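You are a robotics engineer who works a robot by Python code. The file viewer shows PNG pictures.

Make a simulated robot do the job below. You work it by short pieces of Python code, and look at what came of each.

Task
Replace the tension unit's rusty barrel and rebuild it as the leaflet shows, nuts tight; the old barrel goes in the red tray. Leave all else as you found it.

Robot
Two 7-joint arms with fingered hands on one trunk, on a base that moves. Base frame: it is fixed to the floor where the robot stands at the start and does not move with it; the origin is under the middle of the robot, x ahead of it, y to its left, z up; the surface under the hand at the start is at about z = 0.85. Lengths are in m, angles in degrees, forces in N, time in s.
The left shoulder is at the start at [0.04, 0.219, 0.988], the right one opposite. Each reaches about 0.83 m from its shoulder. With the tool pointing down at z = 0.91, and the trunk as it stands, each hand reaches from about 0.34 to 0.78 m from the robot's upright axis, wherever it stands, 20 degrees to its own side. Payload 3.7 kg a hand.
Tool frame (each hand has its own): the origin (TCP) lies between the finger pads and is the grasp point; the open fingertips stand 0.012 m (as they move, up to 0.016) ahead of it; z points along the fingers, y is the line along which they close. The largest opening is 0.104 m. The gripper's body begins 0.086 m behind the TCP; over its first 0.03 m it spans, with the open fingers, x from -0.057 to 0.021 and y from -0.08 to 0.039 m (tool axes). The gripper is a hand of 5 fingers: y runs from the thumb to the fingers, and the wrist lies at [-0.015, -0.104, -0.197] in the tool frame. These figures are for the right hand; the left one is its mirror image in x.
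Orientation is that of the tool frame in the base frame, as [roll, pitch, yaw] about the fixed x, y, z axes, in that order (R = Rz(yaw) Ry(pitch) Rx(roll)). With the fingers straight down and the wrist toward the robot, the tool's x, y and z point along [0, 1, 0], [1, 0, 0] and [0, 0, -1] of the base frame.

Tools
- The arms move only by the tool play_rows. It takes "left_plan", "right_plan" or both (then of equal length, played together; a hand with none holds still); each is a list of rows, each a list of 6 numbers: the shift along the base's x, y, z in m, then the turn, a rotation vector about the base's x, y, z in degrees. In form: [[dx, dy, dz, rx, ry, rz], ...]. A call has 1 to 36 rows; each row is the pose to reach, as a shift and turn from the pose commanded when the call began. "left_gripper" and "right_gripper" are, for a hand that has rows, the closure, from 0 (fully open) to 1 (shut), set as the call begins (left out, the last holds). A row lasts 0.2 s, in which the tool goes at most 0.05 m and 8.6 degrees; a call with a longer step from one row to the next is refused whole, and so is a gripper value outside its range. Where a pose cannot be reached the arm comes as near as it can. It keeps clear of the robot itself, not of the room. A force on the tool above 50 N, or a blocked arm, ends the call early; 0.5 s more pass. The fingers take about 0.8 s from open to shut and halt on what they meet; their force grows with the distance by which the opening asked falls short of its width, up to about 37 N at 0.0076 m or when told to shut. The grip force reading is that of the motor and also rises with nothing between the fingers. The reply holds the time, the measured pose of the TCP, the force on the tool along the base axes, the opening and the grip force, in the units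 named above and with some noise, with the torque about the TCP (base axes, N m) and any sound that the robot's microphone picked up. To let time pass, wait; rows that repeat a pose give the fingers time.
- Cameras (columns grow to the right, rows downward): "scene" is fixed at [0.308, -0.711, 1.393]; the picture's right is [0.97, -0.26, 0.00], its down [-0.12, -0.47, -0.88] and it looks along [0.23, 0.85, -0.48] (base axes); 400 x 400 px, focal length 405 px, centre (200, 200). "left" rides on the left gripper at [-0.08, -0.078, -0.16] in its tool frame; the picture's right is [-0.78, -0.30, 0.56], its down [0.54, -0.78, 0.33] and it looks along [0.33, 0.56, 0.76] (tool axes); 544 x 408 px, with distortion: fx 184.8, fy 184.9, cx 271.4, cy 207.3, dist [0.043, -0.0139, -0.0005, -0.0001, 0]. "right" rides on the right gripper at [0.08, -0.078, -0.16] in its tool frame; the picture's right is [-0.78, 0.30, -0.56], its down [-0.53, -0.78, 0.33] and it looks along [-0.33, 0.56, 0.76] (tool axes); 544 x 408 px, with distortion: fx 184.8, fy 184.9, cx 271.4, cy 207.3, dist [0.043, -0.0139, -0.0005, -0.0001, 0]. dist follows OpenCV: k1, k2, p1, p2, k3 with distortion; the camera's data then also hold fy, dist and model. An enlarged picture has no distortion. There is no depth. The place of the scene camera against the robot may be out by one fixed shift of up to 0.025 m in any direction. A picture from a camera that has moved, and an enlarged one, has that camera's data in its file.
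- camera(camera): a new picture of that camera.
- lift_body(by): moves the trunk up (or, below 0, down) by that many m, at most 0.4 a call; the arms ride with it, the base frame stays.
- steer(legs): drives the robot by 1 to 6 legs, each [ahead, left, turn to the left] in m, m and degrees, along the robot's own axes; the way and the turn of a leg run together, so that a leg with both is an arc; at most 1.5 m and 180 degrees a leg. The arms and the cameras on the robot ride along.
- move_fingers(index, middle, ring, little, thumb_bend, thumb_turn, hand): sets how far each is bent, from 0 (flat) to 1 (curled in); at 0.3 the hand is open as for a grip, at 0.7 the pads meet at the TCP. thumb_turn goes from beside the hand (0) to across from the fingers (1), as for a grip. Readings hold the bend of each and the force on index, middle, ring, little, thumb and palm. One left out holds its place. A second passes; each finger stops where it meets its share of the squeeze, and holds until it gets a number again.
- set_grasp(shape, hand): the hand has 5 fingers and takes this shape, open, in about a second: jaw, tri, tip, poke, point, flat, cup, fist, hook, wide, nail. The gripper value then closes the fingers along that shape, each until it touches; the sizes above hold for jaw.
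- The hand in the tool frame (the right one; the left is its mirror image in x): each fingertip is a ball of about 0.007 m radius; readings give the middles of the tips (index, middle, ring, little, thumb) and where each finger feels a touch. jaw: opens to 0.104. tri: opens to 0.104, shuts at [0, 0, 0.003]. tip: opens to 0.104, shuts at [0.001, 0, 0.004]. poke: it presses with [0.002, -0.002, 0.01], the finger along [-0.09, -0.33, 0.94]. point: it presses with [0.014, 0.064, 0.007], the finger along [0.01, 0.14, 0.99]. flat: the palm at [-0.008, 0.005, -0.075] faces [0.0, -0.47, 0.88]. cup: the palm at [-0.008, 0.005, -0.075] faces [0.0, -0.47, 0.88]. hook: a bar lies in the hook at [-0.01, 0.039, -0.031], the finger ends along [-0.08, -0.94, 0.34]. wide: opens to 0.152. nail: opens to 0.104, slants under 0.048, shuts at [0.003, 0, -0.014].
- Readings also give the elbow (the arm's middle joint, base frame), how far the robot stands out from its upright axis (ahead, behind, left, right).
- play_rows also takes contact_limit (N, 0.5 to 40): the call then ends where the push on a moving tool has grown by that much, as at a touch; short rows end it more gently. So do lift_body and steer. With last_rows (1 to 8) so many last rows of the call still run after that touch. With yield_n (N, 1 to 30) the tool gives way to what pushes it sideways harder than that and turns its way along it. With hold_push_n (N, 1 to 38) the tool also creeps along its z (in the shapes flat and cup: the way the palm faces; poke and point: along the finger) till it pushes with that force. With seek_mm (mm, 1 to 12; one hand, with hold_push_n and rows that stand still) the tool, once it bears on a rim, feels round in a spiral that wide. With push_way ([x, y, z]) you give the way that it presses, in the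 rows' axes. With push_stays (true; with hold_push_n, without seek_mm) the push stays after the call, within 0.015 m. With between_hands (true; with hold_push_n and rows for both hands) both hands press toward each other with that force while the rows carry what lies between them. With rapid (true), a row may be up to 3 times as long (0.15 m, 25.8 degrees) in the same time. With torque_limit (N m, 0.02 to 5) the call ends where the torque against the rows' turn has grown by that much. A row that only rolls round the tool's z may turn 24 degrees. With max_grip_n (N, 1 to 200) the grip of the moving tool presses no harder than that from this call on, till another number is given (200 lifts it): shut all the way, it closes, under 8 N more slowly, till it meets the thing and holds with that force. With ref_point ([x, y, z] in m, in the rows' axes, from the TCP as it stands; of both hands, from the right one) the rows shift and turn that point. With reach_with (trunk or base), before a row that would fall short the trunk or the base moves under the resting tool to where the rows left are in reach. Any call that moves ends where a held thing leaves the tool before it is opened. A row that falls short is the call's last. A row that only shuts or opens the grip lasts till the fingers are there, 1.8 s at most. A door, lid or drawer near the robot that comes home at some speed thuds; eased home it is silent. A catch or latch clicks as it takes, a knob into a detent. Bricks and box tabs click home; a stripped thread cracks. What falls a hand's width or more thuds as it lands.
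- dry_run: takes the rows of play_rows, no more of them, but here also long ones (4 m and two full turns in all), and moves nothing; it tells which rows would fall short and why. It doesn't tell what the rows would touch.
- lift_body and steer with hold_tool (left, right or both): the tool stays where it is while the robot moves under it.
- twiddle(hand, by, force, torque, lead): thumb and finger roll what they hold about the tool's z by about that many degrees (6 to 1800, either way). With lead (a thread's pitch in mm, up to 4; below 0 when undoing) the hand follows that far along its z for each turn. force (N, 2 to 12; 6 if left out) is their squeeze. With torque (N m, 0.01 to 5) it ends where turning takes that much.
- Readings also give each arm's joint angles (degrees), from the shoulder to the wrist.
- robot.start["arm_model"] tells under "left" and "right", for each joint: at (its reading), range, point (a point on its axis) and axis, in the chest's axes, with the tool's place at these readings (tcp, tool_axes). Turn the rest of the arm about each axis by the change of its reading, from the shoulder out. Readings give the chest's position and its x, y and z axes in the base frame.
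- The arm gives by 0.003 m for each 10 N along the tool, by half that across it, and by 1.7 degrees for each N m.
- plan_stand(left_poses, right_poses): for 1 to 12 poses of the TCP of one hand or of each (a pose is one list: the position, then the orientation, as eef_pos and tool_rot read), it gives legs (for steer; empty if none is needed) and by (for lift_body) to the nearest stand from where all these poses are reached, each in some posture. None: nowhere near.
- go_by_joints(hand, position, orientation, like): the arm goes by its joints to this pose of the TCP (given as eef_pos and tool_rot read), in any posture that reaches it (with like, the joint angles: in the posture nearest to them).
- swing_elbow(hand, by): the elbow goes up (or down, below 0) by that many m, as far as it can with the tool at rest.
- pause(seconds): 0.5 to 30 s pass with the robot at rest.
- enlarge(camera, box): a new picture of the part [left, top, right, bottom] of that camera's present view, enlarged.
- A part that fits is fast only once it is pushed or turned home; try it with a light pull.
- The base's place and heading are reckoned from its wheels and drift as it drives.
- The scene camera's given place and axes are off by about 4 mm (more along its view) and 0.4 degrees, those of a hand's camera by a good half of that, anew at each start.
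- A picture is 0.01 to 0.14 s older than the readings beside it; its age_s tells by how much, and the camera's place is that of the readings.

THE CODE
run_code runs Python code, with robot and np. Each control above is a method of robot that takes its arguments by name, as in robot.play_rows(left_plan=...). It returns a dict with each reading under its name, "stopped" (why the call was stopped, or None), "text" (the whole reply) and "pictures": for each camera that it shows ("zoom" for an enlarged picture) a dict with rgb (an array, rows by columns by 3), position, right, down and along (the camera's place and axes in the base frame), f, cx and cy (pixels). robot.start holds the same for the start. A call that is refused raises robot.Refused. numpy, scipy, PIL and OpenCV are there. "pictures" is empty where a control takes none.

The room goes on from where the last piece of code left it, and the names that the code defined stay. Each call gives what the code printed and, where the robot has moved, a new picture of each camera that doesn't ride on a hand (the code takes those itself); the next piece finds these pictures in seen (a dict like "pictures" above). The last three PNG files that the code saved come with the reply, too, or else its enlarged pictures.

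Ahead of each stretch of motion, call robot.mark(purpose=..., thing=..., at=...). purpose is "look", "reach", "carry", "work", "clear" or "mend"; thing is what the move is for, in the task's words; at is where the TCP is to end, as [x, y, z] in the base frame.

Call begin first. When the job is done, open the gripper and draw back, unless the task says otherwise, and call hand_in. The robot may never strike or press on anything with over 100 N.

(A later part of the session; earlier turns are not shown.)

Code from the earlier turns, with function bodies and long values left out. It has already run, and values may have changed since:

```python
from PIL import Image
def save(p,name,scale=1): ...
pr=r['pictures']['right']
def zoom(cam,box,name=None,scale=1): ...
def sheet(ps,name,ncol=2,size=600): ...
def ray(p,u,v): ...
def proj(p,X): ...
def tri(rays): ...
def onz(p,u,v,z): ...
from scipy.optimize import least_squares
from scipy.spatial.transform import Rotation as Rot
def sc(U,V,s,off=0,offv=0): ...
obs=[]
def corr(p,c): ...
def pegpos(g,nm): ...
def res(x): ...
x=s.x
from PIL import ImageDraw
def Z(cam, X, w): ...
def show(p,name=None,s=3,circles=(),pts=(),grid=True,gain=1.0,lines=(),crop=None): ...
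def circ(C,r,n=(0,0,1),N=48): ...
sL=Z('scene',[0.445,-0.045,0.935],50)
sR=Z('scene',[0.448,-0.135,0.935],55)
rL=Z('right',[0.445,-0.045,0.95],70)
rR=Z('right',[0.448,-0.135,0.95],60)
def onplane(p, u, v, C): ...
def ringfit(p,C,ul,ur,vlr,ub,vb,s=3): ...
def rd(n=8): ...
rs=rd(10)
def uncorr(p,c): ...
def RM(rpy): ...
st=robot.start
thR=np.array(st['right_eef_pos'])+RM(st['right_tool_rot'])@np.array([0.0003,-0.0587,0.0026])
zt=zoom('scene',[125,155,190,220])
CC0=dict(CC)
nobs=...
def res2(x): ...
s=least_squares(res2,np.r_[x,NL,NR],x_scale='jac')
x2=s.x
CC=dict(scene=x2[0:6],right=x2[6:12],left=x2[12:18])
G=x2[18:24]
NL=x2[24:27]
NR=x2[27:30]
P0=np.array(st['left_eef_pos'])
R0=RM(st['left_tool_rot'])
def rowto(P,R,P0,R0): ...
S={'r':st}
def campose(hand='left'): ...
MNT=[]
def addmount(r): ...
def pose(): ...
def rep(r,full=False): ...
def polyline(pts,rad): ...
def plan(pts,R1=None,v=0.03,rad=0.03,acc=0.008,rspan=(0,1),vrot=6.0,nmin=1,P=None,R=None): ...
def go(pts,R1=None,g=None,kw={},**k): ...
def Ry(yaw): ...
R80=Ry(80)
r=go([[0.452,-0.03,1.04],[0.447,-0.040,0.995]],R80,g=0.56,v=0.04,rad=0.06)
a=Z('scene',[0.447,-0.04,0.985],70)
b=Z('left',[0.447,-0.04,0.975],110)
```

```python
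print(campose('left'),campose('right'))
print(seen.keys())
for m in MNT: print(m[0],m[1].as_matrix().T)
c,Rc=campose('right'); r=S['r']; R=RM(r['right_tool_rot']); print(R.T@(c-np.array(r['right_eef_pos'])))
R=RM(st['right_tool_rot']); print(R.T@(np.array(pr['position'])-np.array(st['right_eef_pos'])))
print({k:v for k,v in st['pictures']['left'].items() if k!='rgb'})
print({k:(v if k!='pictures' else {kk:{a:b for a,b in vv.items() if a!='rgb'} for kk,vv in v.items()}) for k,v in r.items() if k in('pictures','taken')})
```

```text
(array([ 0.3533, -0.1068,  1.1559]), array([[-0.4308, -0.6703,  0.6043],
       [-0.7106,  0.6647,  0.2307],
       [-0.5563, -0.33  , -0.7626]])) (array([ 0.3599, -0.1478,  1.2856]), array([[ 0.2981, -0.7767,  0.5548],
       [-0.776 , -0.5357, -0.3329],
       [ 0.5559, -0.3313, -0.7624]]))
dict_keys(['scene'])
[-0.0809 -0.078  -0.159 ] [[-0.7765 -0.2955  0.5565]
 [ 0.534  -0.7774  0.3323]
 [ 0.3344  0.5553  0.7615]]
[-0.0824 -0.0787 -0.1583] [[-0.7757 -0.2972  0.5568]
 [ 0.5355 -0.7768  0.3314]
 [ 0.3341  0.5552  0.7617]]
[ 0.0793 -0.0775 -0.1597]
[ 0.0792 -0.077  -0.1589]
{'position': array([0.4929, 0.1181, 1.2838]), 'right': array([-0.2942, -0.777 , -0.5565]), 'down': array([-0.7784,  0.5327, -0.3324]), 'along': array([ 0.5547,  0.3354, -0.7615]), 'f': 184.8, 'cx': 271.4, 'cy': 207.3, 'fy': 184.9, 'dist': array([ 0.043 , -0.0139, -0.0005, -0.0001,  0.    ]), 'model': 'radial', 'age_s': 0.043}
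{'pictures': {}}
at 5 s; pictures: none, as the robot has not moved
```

```python
from scipy.ndimage import map_coordinates, gaussian_filter
def prep(p,sig=1.0):
    if '_g' not in p:
        a=np.sqrt(np.asarray(p['rgb']).astype(float)/255)*255; p['_g']=[gaussian_filter(a[...,k],sig) for k in range(3)]
    return p['_g']
def edges(p,uv,nrm,w,sign=0):
    g=prep(p); t=np.arange(-w-1,w+1.01,0.25); pts=uv[:,None,:]+t[None,:,None]*nrm[:,None,:]
    I=np.stack([map_coordinates(c,[pts[...,1],pts[...,0]],order=1,mode='nearest') for c in g],-1)
    d=(I[:,8:]-I[:,:-8]); tt=t[4:-4]
    m=np.linalg.norm(d,axis=-1) if sign==0 else np.maximum(sign*d.sum(-1)/1.7,0)
    mw=m*np.exp(-0.5*(tt/(w*1.2))**2); k=mw.argmax(1)
    return uv+tt[k][:,None]*nrm, m[np.arange(len(k)),k]
def sph(p,C,r,a0,a1,N=30):
    # silhouette points; angles in the picture: 0=right, 90=down
    o=np.array(p['position']); d=C-o; D=np.linalg.norm(d); d=d/D
    e1=p['right']-d*(p['right']@d); e1/=np.linalg.norm(e1); e2=np.cross(d,e1)
    t=np.radians(np.linspace(a0,a1,N)); n=np.outer(np.cos(t),e1)+np.outer(np.sin(t),e2)
    return C+r*n,n
def arc(p,C,r,a0,a1,N=40,n=(0,0,1)):
    # level circle; angle 0 = nearest to the camera, +90 = toward the picture's right
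    n=np.array(n,float);n/=np.linalg.norm(n); e1=np.array(p['position'])-C; e1=e1-n*(e1@n); e1/=np.linalg.norm(e1); e2=np.cross(n,e1)
    t=np.radians(np.linspace(a0,a1,N)); d=np.outer(np.cos(t),e1)+np.outer(np.sin(t),e2); T=np.cross(n,d)
    P=C+r*d
    v=P-p['position']; nn=np.cross(T,v); nn*=np.sign((nn*d).sum(1))[:,None]; nn/=np.linalg.norm(nn,axis=1)[:,None]
    return P,nn
def fit(model,x0,ws=(8,5,3,2),prior=None,minc=4):
    # model(x)-> list of (picture,(points,normals),sign)
    x=np.array(x0,float)
    for w in ws:
        T=[]
        for p,(P,n),sg in model(x):
            uv=np.atleast_2d(proj(p,P)); nn=np.atleast_2d(proj(p,P+1e-4*n))-uv; nn/=np.linalg.norm(nn,axis=1)[:,None]
            e,m=edges(p,uv,nn,w,sg); H,W=p['rgb'].shape[:2]
            ok=(m>minc)&(uv[:,0]>2)&(uv[:,0]<W-3)&(uv[:,1]>2)&(uv[:,1]<H-3)
            T.append((e,nn,ok*np.minimum(m/12,1)))
        def f(x_):
            r=[((np.atleast_2d(proj(p,P))-e)*nn).sum(1)*wt for (p,(P,n),sg),(e,nn,wt) in zip(model(x_),T)]
            r.append((x_-x0)/(np.array(prior) if prior is not None else 0.02))
            return np.concatenate(r)
        s=least_squares(f,x,loss='cauchy',f_scale=max(0.6,w/4),x_scale=1e-3,diff_step=None); x=s.x
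    fit.T=T; fit.rms=np.median(np.abs(s.fun)); return x
def over(model,x,name,s=2,gain=1.4,crop=None):
    M=model(x); ps=[]
    for p,_,_ in M:
        if not any(p is q for q in ps): ps.append(p)
    ims=[]
    for q in ps:
        im=Image.fromarray(show(q,None,s,gain=gain)); d=ImageDraw.Draw(im)
        for p,(P,n),sg in M:
            if p is q:
                for u,v in np.atleast_2d(proj(p,P)): X,Y=(u+.5)*s-.5,(v+.5)*s-.5; d.ellipse([X-1,Y-1,X+1,Y+1],fill=(0,255,0))
        ims.append(im)
    Sx=Image.new('RGB',(sum(i.width for i in ims),max(i.height for i in ims))); o=0
    for i in ims: Sx.paste(i,(o,0)); o+=i.width
    Sx.save(name)
c=Z('right',[0.447,-0.04,0.98],110)
def m_tips(x):
    I,Tb=x[0:3],x[3:6]
    return [(a,sph(a,I,x[6],100,200),1),(a,sph(a,Tb,x[7],-20,95),1),(b,sph(b,I,x[6],-20,140),1),(b,sph(b,Tb,x[7],-110,10),1)]
I0,_=tri([ray(a,275,176),ray(b,200,92)]);T0,_=tri([ray(a,102,182),ray(b,286,342)]);print(I0,T0)
xt=fit(m_tips,np.r_[I0,T0,0.007,0.0075]); print(xt,fit.rms); over(m_tips,xt,'a.png',1.8)
def m_nut(x): return [(a,arc(a,x[:3],x[3],0,360),0),(b,arc(b,x[:3],x[3],0,360),0),(c,arc(c,x[:3],x[3],0,360),0)]
xn,e=tri([ray(a,202.5,239.5),ray(b,293.5,204.5)]); print(xn,e)
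P,R=pose(); rr=S['r']; Pm=np.array(rr['left_eef_pos']); Rm=RM(rr['left_tool_rot'])
print('tips by readings',Pm+Rm@rr['left_fingertips'][0],Pm+Rm@rr['left_fingertips'][4])
show(c,'b.png',2,gain=1.4,pts=[xn,xt[:3],xt[3:6]])
```

```text
[ 0.4722 -0.0455  0.9933] [ 0.4136 -0.0351  0.9942]
[ 0.4727 -0.0454  0.993   0.413  -0.0347  0.9951  0.0067  0.0077] 0.261550800031884
[ 0.4465 -0.0428  0.9703] [np.float64(0.0003625212365447182), np.float64(0.0003625212365448507)]
tips by readings [ 0.4747 -0.0453  0.9938] [ 0.4141 -0.0337  0.995 ]
at 5 s; pictures: a.png, b.png
```

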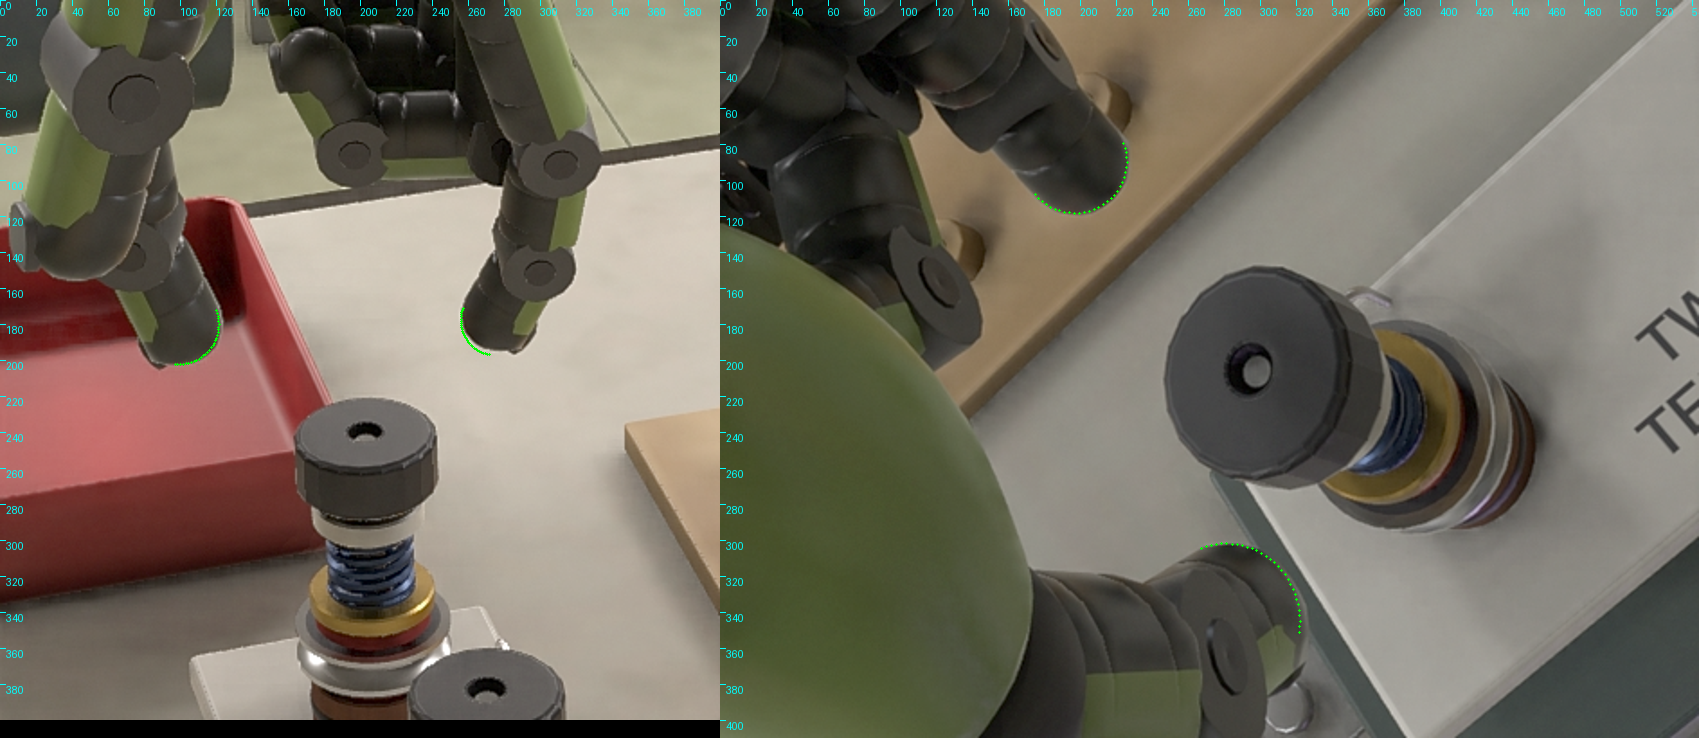

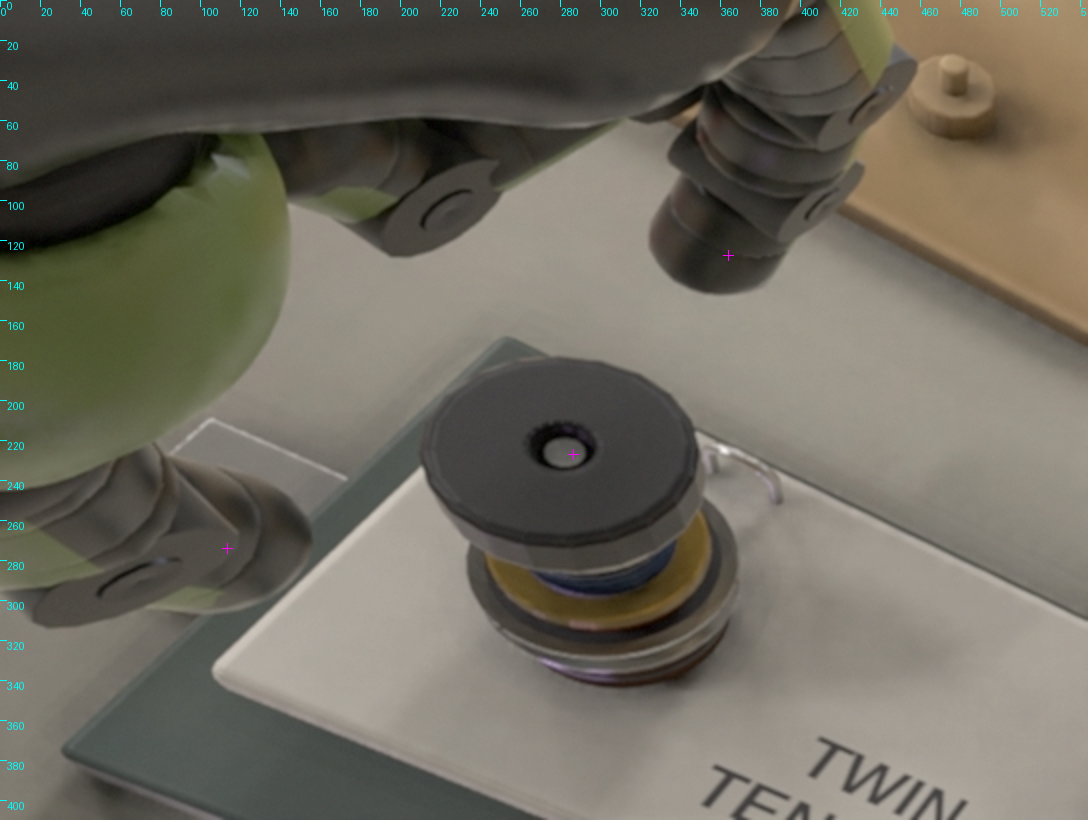

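```python
fl=robot.camera(camera='left')['pictures']['left']; save(fl,'a.png',2)
l1=zoom('left',[290,90,400,172]); l2=zoom('left',[380,30,500,120]); l3=zoom('left',[400,150,510,232]); l4=zoom('left',[270,215,380,297])
sheet([show(q,None,1.5,gain=1.3) for q in (l1,l2,l3,l4)],'b.png',2,816)
```

```text
at 5 s; pictures: a.png, b.png
```

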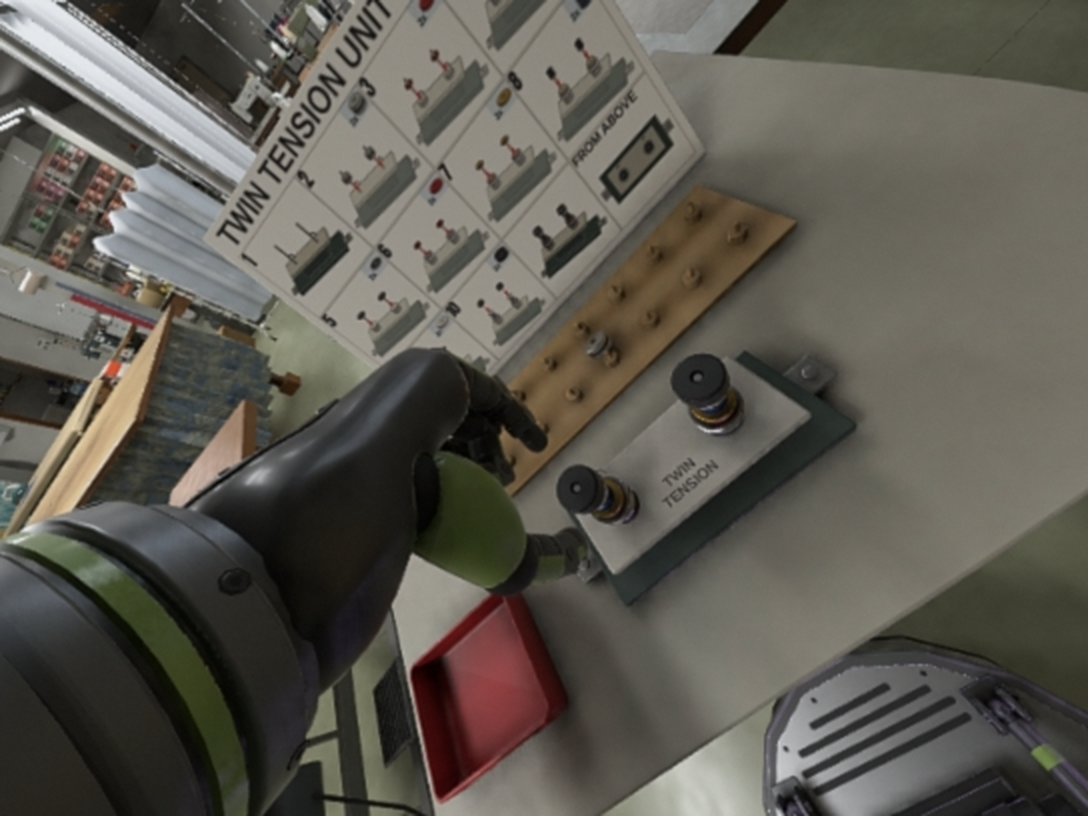

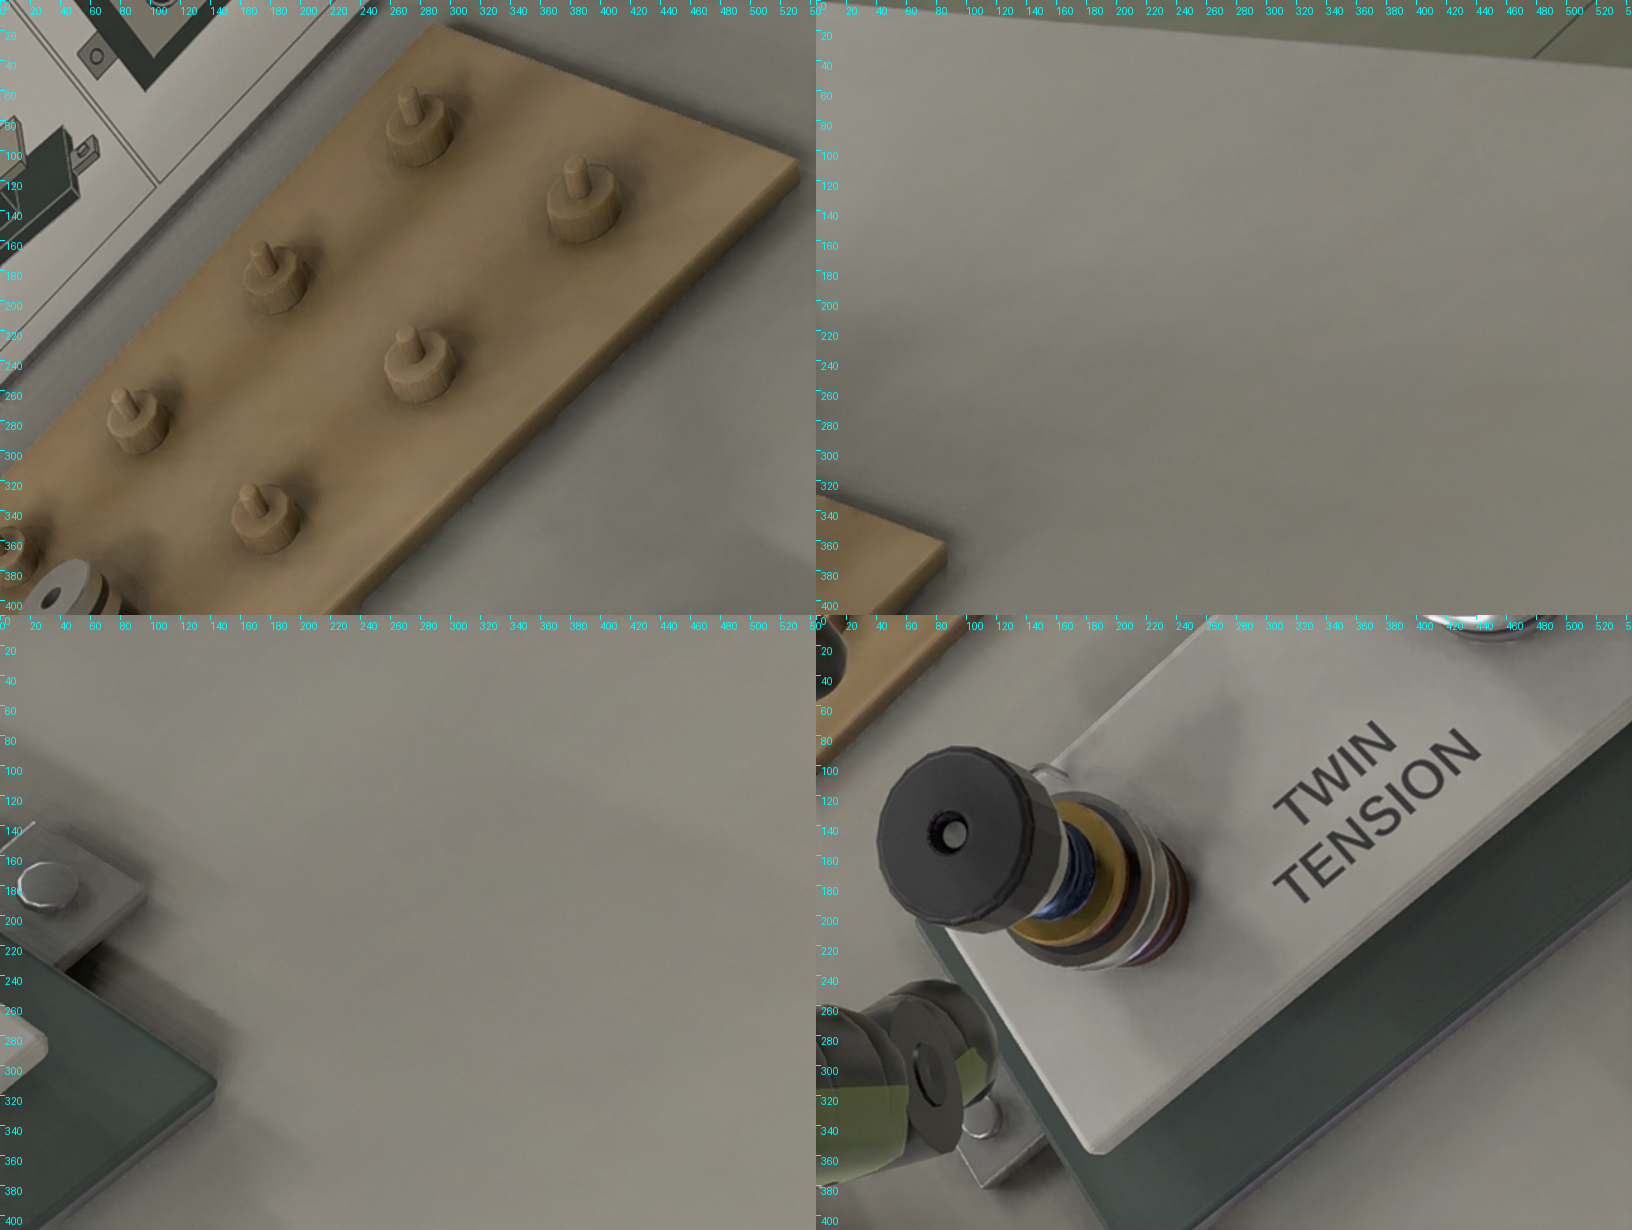

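```python
l5=zoom('left',[310,160,400,227]); l6=zoom('left',[240,150,330,217])
r5=zoom('right',[125,140,215,207]); r6=zoom('right',[130,195,200,247])
sheet([show(q,None,1.5,gain=1.3) for q in (l5,l6,r5,r6)],'b.png',2,816)
```

```text
at 5 s; pictures: b.png
```

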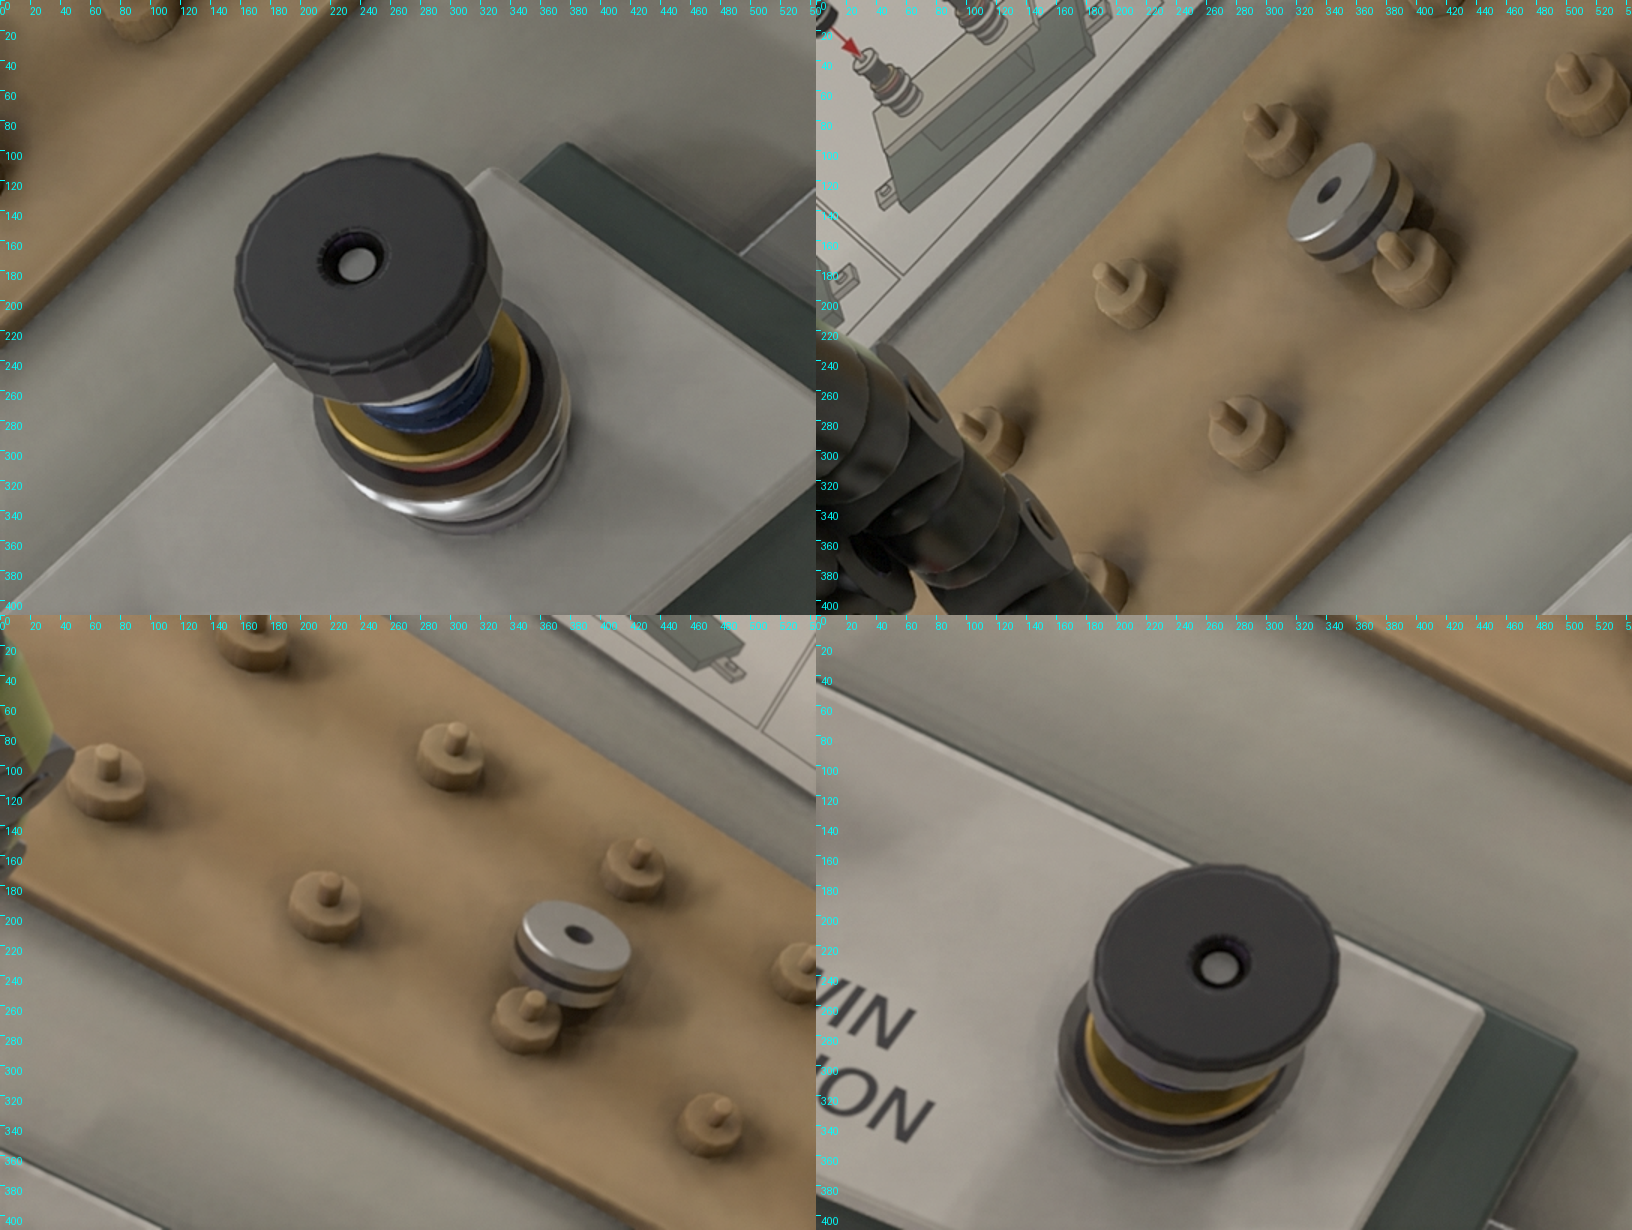

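```python
def corrb(p,c):
    q=dict(p); R=Rot.from_rotvec(c[3:6]).as_matrix()
    q['position']=np.array(p['position'])+c[:3]
    for k in('right','down','along'): q[k]=R@np.array(p[k])
    return q
def corr(p,c):
    # correction in the camera's own axes
    q=dict(p); Rc=np.c_[p['right'],p['down'],p['along']]; Rn=Rc@Rot.from_rotvec(c[3:6]).as_matrix()
    q['position']=np.array(p['position'])+Rc@c[:3]; q['right'],q['down'],q['along']=Rn.T; q['_raw']=p
    return q
a0,b0,c0=uncorr(a,CC['scene']),uncorr(b,CC['left']),uncorr(c,CC['right'])
OB=[(cam,cam+'0' if cam!='scene' else None,p,nm,uv) for cam,p,nm,uv in obs]
OB+=[(cam,cam+'0' if cam!='scene' else None,p,['nutL','nutR'][i],uv) for cam,p,i,uv in nobs]
for nm,uv in dict(F7=(407,92),N7=(575,163),F6=(260,247),N6=(405,333),F5=(120,394),N5=(249,491)).items(): OB.append(('left','left1',l1,nm,sc(*uv,1.5)))
for nm,uv in dict(F4=(1252,111),F3=(1101,270),N3=(1220,404),N4=(1389,240),N5=(1567,61)).items(): OB.append(('left','left1',l6,nm,sc(*uv,1.5,816)))
OB+=[('left','left1',l5,'nutR',sc(351,257,1.5)),('left','left1',b0,'nutL',(293.5,204.5)),('left','left1',l4,'nutL',sc(948,831,1.5,816,615))]
for nm,uv in dict(N2=(107,752),N3=(332,880),F3=(458,730),F4=(644,846),N4=(536,998),N5=(724,1106)).items(): OB.append(('right','right1',r5,nm,sc(*uv,1.5,0,615)))
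OB+=[('right','right1',r6,'nutR',sc(1219,961,1.5,816,615)),('right','right1',c0,'nutL',sc(561,445,2))]
OB+=[('scene',None,a0,'tipI',(275,175.3)),('scene',None,a0,'tipT',proj(a,xt[3:6])),('left','left1',b0,'tipI',proj(b,xt[:3])),('left','left1',b0,'tipT',proj(b,xt[3:6])),('right','right1',c0,'tipI',(359.5,120)),('right','right1',c0,'tipT',(117,273))]
tipread=[Pm+Rm@rr['left_fingertips'][0],Pm+Rm@rr['left_fingertips'][4]]
PID=['left0','right0','left1','right1']
def unpack(x):
    C=dict(scene=x[0:6],right=x[6:12],left=x[12:18]); N={k:x[36+6*i:42+6*i] for i,k in enumerate(PID)}
    return C,N,x[18:24],dict(nutL=x[24:27],nutR=x[27:30],tipI=x[30:33],tipT=x[33:36])
def res3(x):
    C,N,g,Pn=unpack(x); r=[]
    for cam,pid,p,nm,uv in OB:
        r+=list((proj(corr(p,C[cam]+(N[pid] if pid else 0)),Pn[nm] if nm in Pn else pegpos(g,nm))-uv)/(2 if nm[0]=='t' else 0.7))
    r+=list(C['scene'][:3]/0.015)+list(C['scene'][3:]/np.radians(0.3))
    for k in('right','left'): r+=list(C[k][:3]/0.0015)+list(C[k][3:]/np.radians(0.2))
    for k in PID: r+=list(N[k][:3]/0.0004)+list(N[k][3:]/np.radians(0.07))
    r+=[(g[4]-0.05)/0.0001,(g[5]-0.055)/0.0002,(x[26]-x[29])/0.0001]
    r+=list((proj(corr(zt,C['scene']),thR)-sc(897,501,1.75,700))/4)
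    r+=list((Pn['tipI']-tipread[0])/0.0008)+list((Pn['tipT']-tipread[1])/0.0008)
    return np.array(r)
s=least_squares(res3,np.r_[np.zeros(18),G,NL,NR,xt[:6],np.zeros(24)],x_scale='jac'); C_,N_,g_,Pn=unpack(s.x)
print(C_,N_,g_,Pn,np.sqrt(np.mean(s.fun**2)),s.fun[-11:],sep='\n')
for i,o in enumerate(OB):
    if np.abs(s.fun[2*i:2*i+2]).max()>1.5: print(o[0],o[1],o[3],s.fun[2*i:2*i+2])
print(Pn['nutL']-(Pn['tipI']+Pn['tipT'])/2, tipread)
```

```text
{'scene': array([ 0.0211, -0.0024, -0.012 , -0.0013,  0.0001, -0.0003]), 'right': array([ 0.001 , -0.001 ,  0.0012, -0.    ,  0.0018, -0.0001]), 'left': array([-0.0008, -0.0001, -0.0016,  0.0024, -0.0035, -0.0007])}
{'left0': array([ 0.0004, -0.0001, -0.0001,  0.0001,  0.0006,  0.0005]), 'right0': array([ 0.0001,  0.    , -0.0001,  0.0002,  0.0008, -0.0003]), 'left1': array([-0.0005,  0.0001, -0.0001,  0.0002, -0.001 , -0.0006]), 'right1': array([-0.    , -0.0001,  0.0002, -0.0002, -0.0005,  0.0003])}
[0.5725 0.0935 0.8765 0.0429 0.0501 0.0552]
{'nutL': array([ 0.4477, -0.0413,  0.9695]), 'nutR': array([ 0.4516, -0.1318,  0.9695]), 'tipI': array([ 0.474 , -0.0444,  0.9936]), 'tipT': array([ 0.4141, -0.0344,  0.9947])}
0.7398060418726026
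[ 0.8813  0.7583 -0.2293 -0.2066 -0.066  -0.9448  1.2182 -0.3232 -0.0713 -0.8679 -0.259 ]
right right0 F4 [-1.77   -0.2076]
right right0 N6 [1.8728 0.6286]
left left0 F0 [-2.1039 -0.3217]
left left1 F3 [ 1.2638 -1.5904]
left left1 N3 [-0.6146  3.9305]
right right1 N2 [1.7595 0.0201]
right right1 N5 [-1.6964 -0.0501]
left left1 tipT [ 2.026 -2.095]
right right1 tipT [-2.6558 -1.305 ]
[ 0.0036 -0.0019 -0.0247] [array([ 0.4747, -0.0453,  0.9938]), array([ 0.4141, -0.0337,  0.995 ])]
at 5 s; pictures: none, as the robot has not moved
```

```python
CC=dict(C_); G=g_; NL=Pn['nutL'].copy(); NR=Pn['nutR'].copy()
def pose():
    r=S['r']; return np.array(r['left_eef_pos']),RM(r['left_tool_rot'])
robot.mark(purpose='reach',thing='nut of the stack with the rusty barrel',at=[0.4483,-0.0414,0.967])
r=go([[0.4483,-0.0414,0.985],[0.4483,-0.0414,0.967]],R80,v=0.02,rad=0.01,acc=0.006)
def look(X,ws=55,wl=90,wr=70,name='a.png',pts=(),circles=()):
    global a,b,c
    a=Z('scene',X,ws); b=Z('left',X,wl); c=Z('right',X,wr)
    ims=[Image.fromarray(show(q,None,s,gain=1.35,pts=pts,circles=circles)) for q,s in((a,2.5),(b,1.25),(c,1.25))]
    Sx=Image.new('RGB',(1000+680,1025)); Sx.paste(ims[0],(0,0)); Sx.paste(ims[1],(1000,0)); Sx.paste(ims[2],(1000,512)); Sx.save(name)
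look(NL-[0,0,0.012],pts=[NL])
```

```text
t 6.6 stop None pos [0.4488, -0.0402, 0.9655] [179.8, 0.0, 80.1] F [-0.2, 0.4, 0.3] open 0.0451 ff 0.0 [0.0, 0.0, 0.0, 0.1, 0.0, 0.0] 
  tips [-0.0004, 0.0302, 0.0036] [0.0087, -0.0037, -0.0471] [0.0003, -0.0315, 0.0026] {}
at 7 s; pictures: scene, a.png
```

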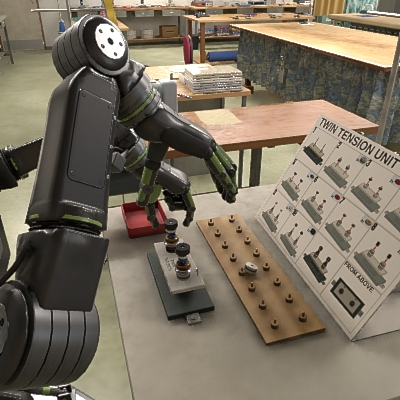

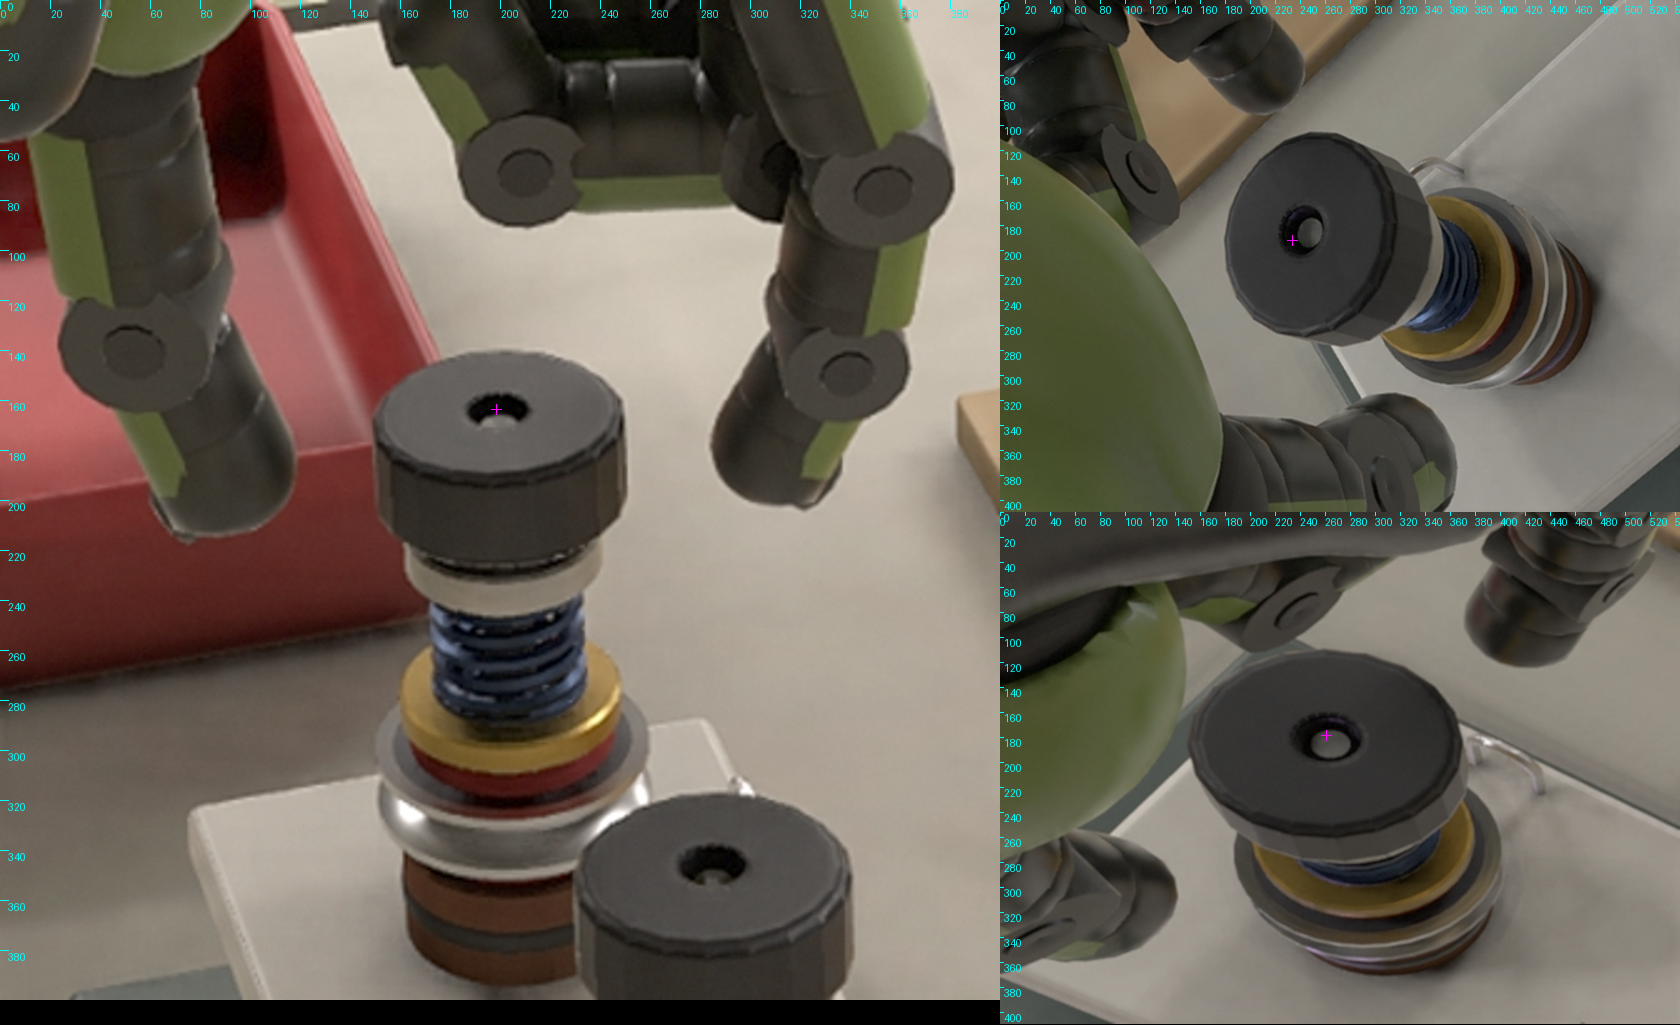

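```python
def shift(p,X,uv):
    # move the camera sideways so that X lands on uv
    o,d=ray(p,*uv); q=dict(p); e=(X-o)-d*((X-o)@d); q['position']=o+e; return q
def shifted(p,e): q=dict(p); q['position']=p['position']+e; return q
def fit_hole(p,X,r=0.0042,ws=(14,8,4,2)):
    m=lambda x:[(p,arc(p,X+p['right']*x[0]+p['down']*x[1],r+x[2],0,360),1)]
    x=fit(m,[0,0,0],ws=ws,prior=[.02,.02,.001]); return -(p['right']*x[0]+p['down']*x[1]),x[2]+r
def fit_tips(a,b,P,R,tI,tT,name=None,ws=(10,6,3,2)):
    def m(x):
        I,Tb=x[0:3],x[3:6]
        return [(a,sph(a,I,0.0069,100,200),1),(a,sph(a,Tb,0.0076,-20,95),1),(b,sph(b,I,0.0067,-20,110),1),(b,sph(b,Tb,0.0077,-100,10),1)]
    x=fit(m,np.r_[P+R@tI,P+R@tT],ws=ws)
    if name: over(m,x,name,1.8)
    return x[:3],x[3:]
e,r_=fit_hole(b,NL); print(e,r_); b2=shifted(b,e)
print(fit_hole(a,NL),fit_hole(c,NL))
P,R=pose(); I,T=fit_tips(a,b2,P,R,S['r']['left_fingertips'][0],S['r']['left_fingertips'][4],'a.png'); print(I,T,(I+T)/2,NL)
```

```text
[-0.0005  0.0018  0.0001] 0.0034164449130606443
(array([-0.0001,  0.    , -0.    ]), np.float64(0.00324257353408187)) (array([0.0001, 0.0002, 0.    ]), np.float64(0.003560652305787992))
[ 0.4781 -0.0447  0.9622] [ 0.4179 -0.0347  0.9635] [ 0.448  -0.0397  0.9628] [ 0.4477 -0.0413  0.9695]
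at 7 s; pictures: a.png
```

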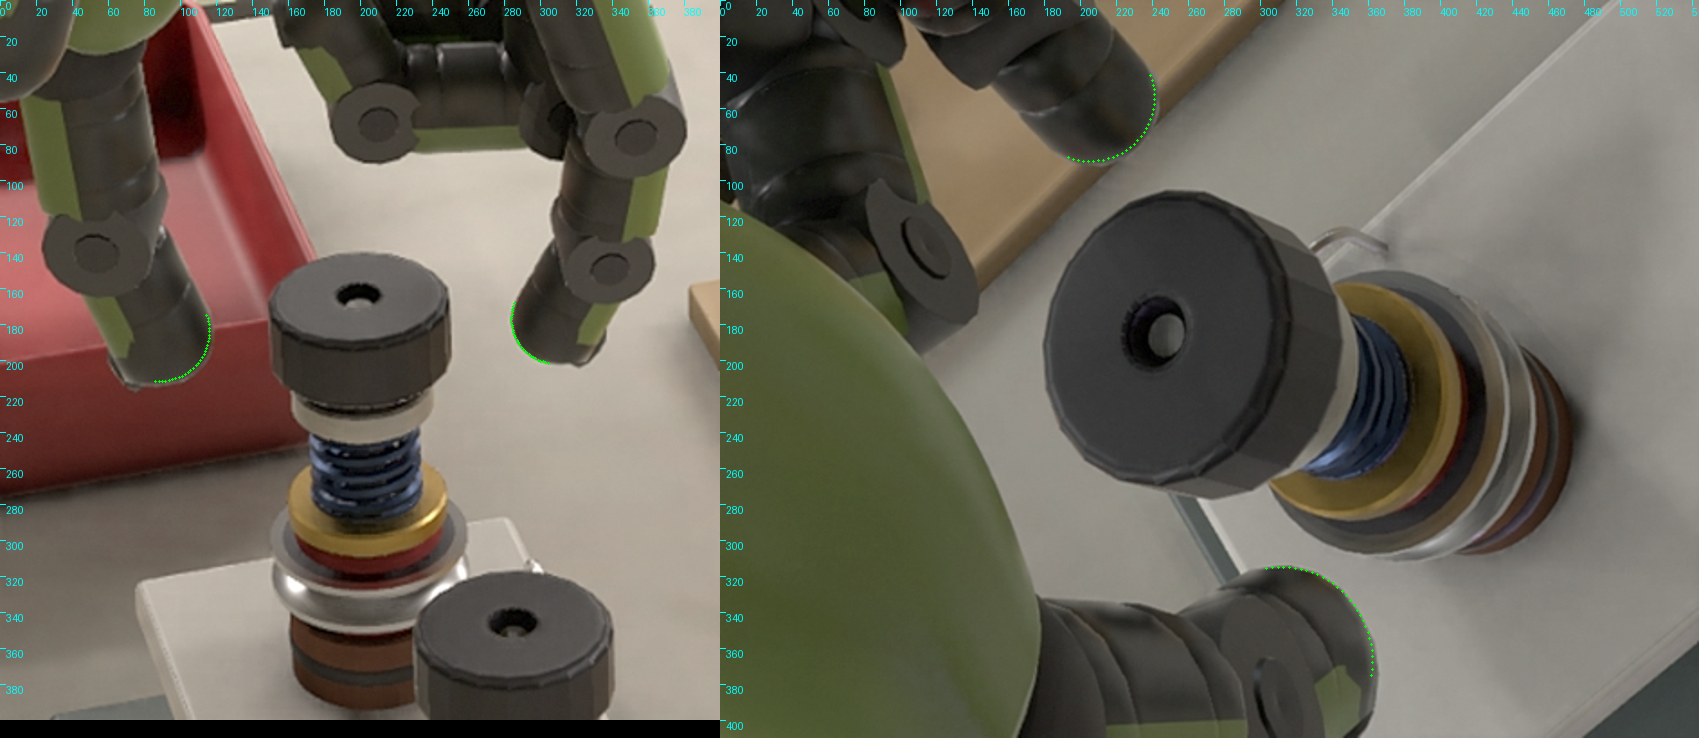

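```python
addmount(S['r']); print([m[0] for m in MNT])
robot.mark(purpose='work',thing='nut of the stack with the rusty barrel',at=[0.4483,-0.0414,0.968])
rep(robot.play_rows(left_plan=[[0,-0.0008,0.0005,0,0,0],[0,-0.0015,0.001,0,0,0]],left_gripper=0.68))
r=rep(robot.twiddle(hand='left',by=-360,force=8,torque=0.8,lead=-1.0),True)
look(NL-[0,0,0.012],pts=[NL])
```

```text
[array([-0.0809, -0.078 , -0.159 ]), array([-0.0824, -0.0787, -0.1583]), array([-0.0829, -0.0763, -0.1581])]
t 7.9 stop None pos [0.4498, -0.0442, 0.9654] [179.8, 0.0, 80.1] F [-0.1, 0.3, 1.0] open 0.0345 ff 0.1 [0.0, 0.0, 0.0, 0.0, 0.0, 0.0] 
  tips [-0.0001, 0.0261, 0.0048] [0.0087, -0.0037, -0.0471] [0.0003, -0.0255, 0.003] {}
time: 40.8
left_eef_pos: [0.4513, -0.0412, 0.9669]
left_tool_rot: [179.8, 0.1, 80.2]
left_force: [-0.6, 0.2, -0.6]
left_mean force: [0.14, 0.12, -0.12]
left_wrist_torque: [0.03, -0.02, -0.01]
left_opening: 0.0322
left_finger_force: 0.1
left_shape: tip
left_bend: [0.56, 0.93, 0.95, 0.96, 0.57, 1.0]
left_finger forces: [0.0, 0.0, 0.0, 0.0, 0.0, 0.0]
left_fingertips: [[-0.0005, 0.0236, 0.0042], [0.0089, -0.0041, -0.0478], [0.0252, -0.0066, -0.056], [0.0357, -0.0079, -0.062], [0.0003, -0.0253, 0.0031]]
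left_joint angles: [112.1, 14.5, -81.1, 100.5, 77.5, -91.5, 76.3]
left_elbow: [0.3294, 0.2798, 1.1081]
right_eef_pos: [0.4368, -0.2269, 1.1255]
right_tool_rot: [-179.8, -0.1, 90.0]
right_force: [0.5, -0.4, 0.2]
right_mean force: [-0.1, 0.05, 0.01]
right_wrist_torque: [-0.01, -0.02, -0.02]
right_opening: 0.104
right_finger_force: 0.1
right_shape: jaw
right_bend: [0.3, 0.3, 0.3, 0.3, 0.3, 0.97]
right_finger forces: [0.1, 0.0, 0.0, 0.1, 0.0, 0.0]
right_fingertips: [[0.0065, 0.0582, 0.0032], [-0.0106, 0.0595, 0.0038], [-0.0282, 0.0588, 0.0005], [-0.0432, 0.0567, -0.0188], [0.0005, -0.0587, 0.0028]]
right_joint angles: [117.6, 43.2, -58.7, 94.1, -95.6, 115.2, -132.3]
right_elbow: [0.2527, -0.4256, 1.1133]
trunk travel left (down, up): [-0.225, 0.246]
robot x, y, heading: [-0.0017, -0.0001, -0.1]
stands out: [0.513, 0.428, 0.335, 0.503]
chest position: [0.0011, -0.0025, 0.9875]
chest axes: [[1.0, 0.0, -0.0015], [0.0, 1.0, 0.0011], [0.0015, -0.0011, 1.0]]
fingers rolled: -360.0
strokes: 3
at 41 s; pictures: scene, a.png
```

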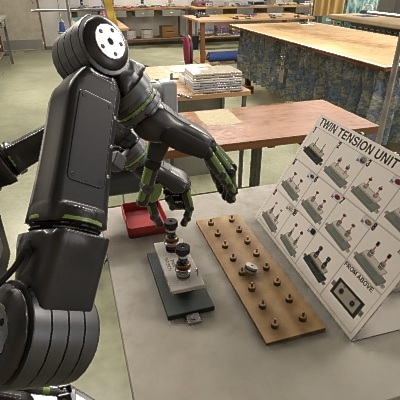

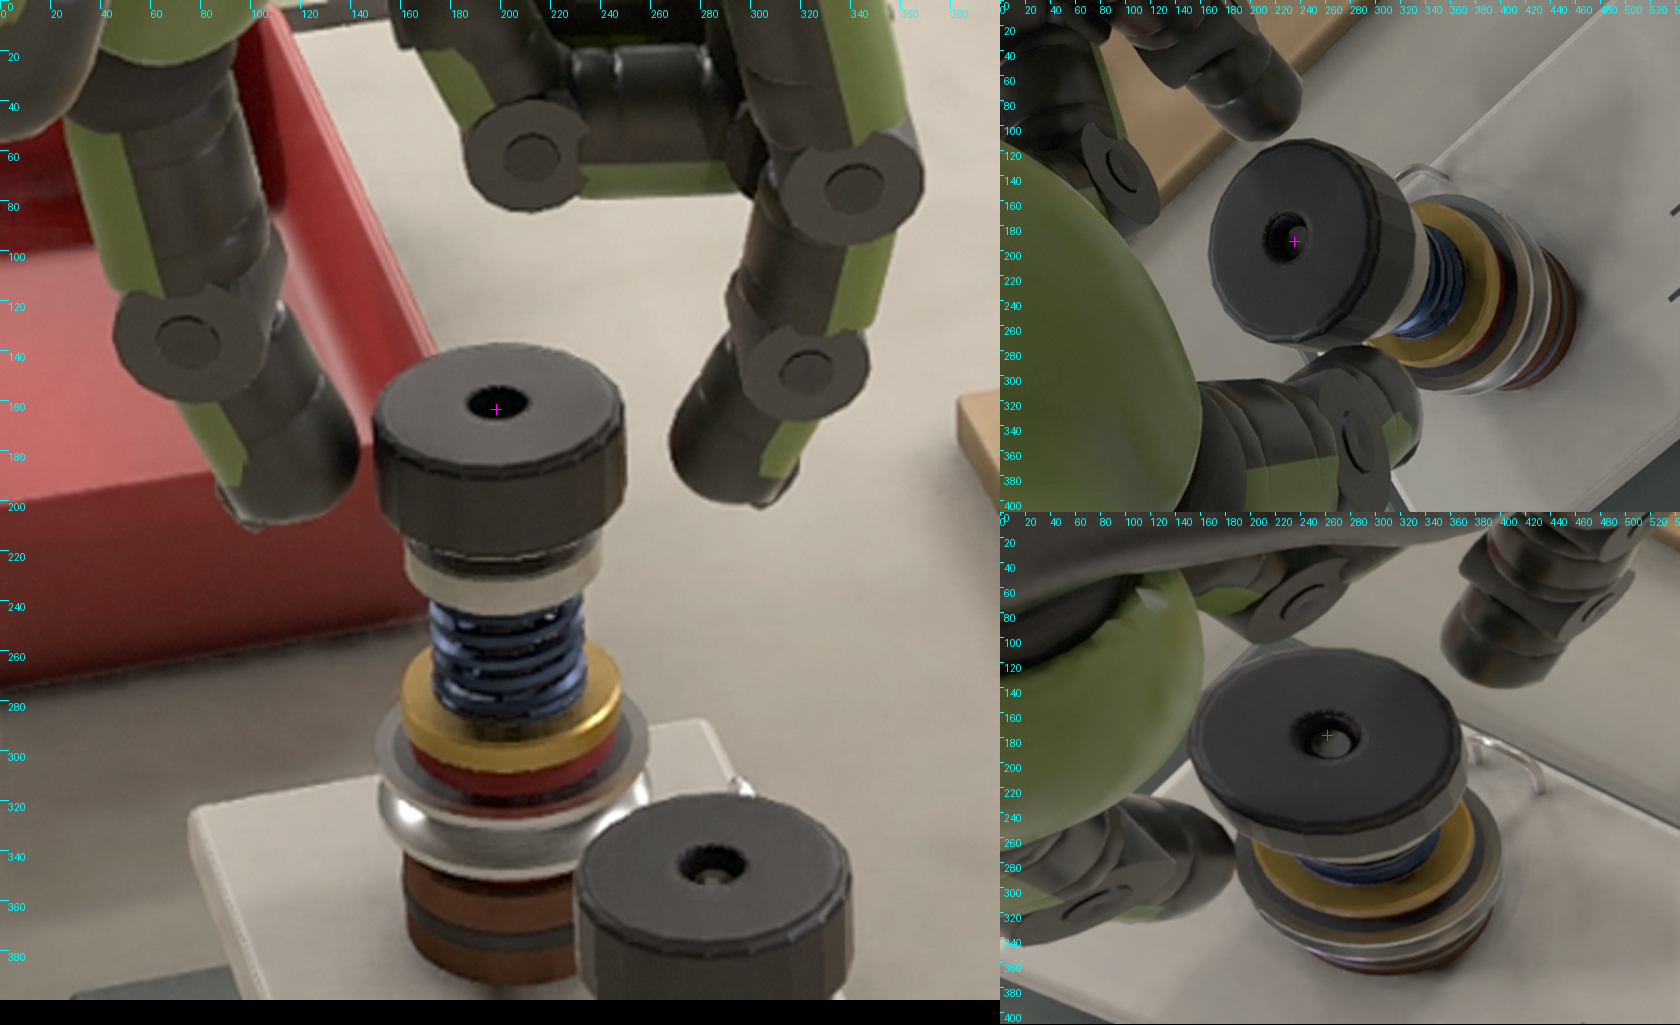

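```python
e,_=fit_hole(a,NL); print('nut shift',-e)
rep(robot.play_rows(left_plan=[[-0.0015,0.0005,0.0005,0,0,0],[-0.0025,0.0008,0.001,0,0,0]]))
r=rep(robot.twiddle(hand='left',by=-1800,force=6,lead=-1.0)); print(r['text'].split('chest axes')[1])
look(NL-[0,0,0.008],pts=[NL])
```

```text
nut shift [0.0002 0.0003 0.0007]
t 41.3 stop None pos [0.4477, -0.0417, 0.9681] [179.8, 0.1, 80.2] F [0.5, -0.8, 1.1] open 0.0322 ff 0.1 [0.1, 0.0, 0.0, 0.1, 0.0, 0.0] 
  tips [-0.0005, 0.0236, 0.0042] [0.0089, -0.0041, -0.0478] [0.0003, -0.0253, 0.0031] {}
t 111.8 stop None pos [0.4491, -0.0426, 0.9717] [179.7, -0.5, 150.1] F [-0.5, -0.5, -0.1] open 0.0276 ff 0.1 [0.0, 0.0, 0.1, 0.0, 0.0, 0.1] 
  tips [-0.0008, 0.0215, 0.004] [0.0091, -0.005, -0.048] [0.0002, -0.022, 0.003] {}
: [[1.0, 0.0, -0.0014], [0.0, 1.0, 0.0017], [0.0014, -0.0017, 1.0]]
fingers rolled: -970.0
strokes: 6
at 112 s; pictures: scene, a.png
```

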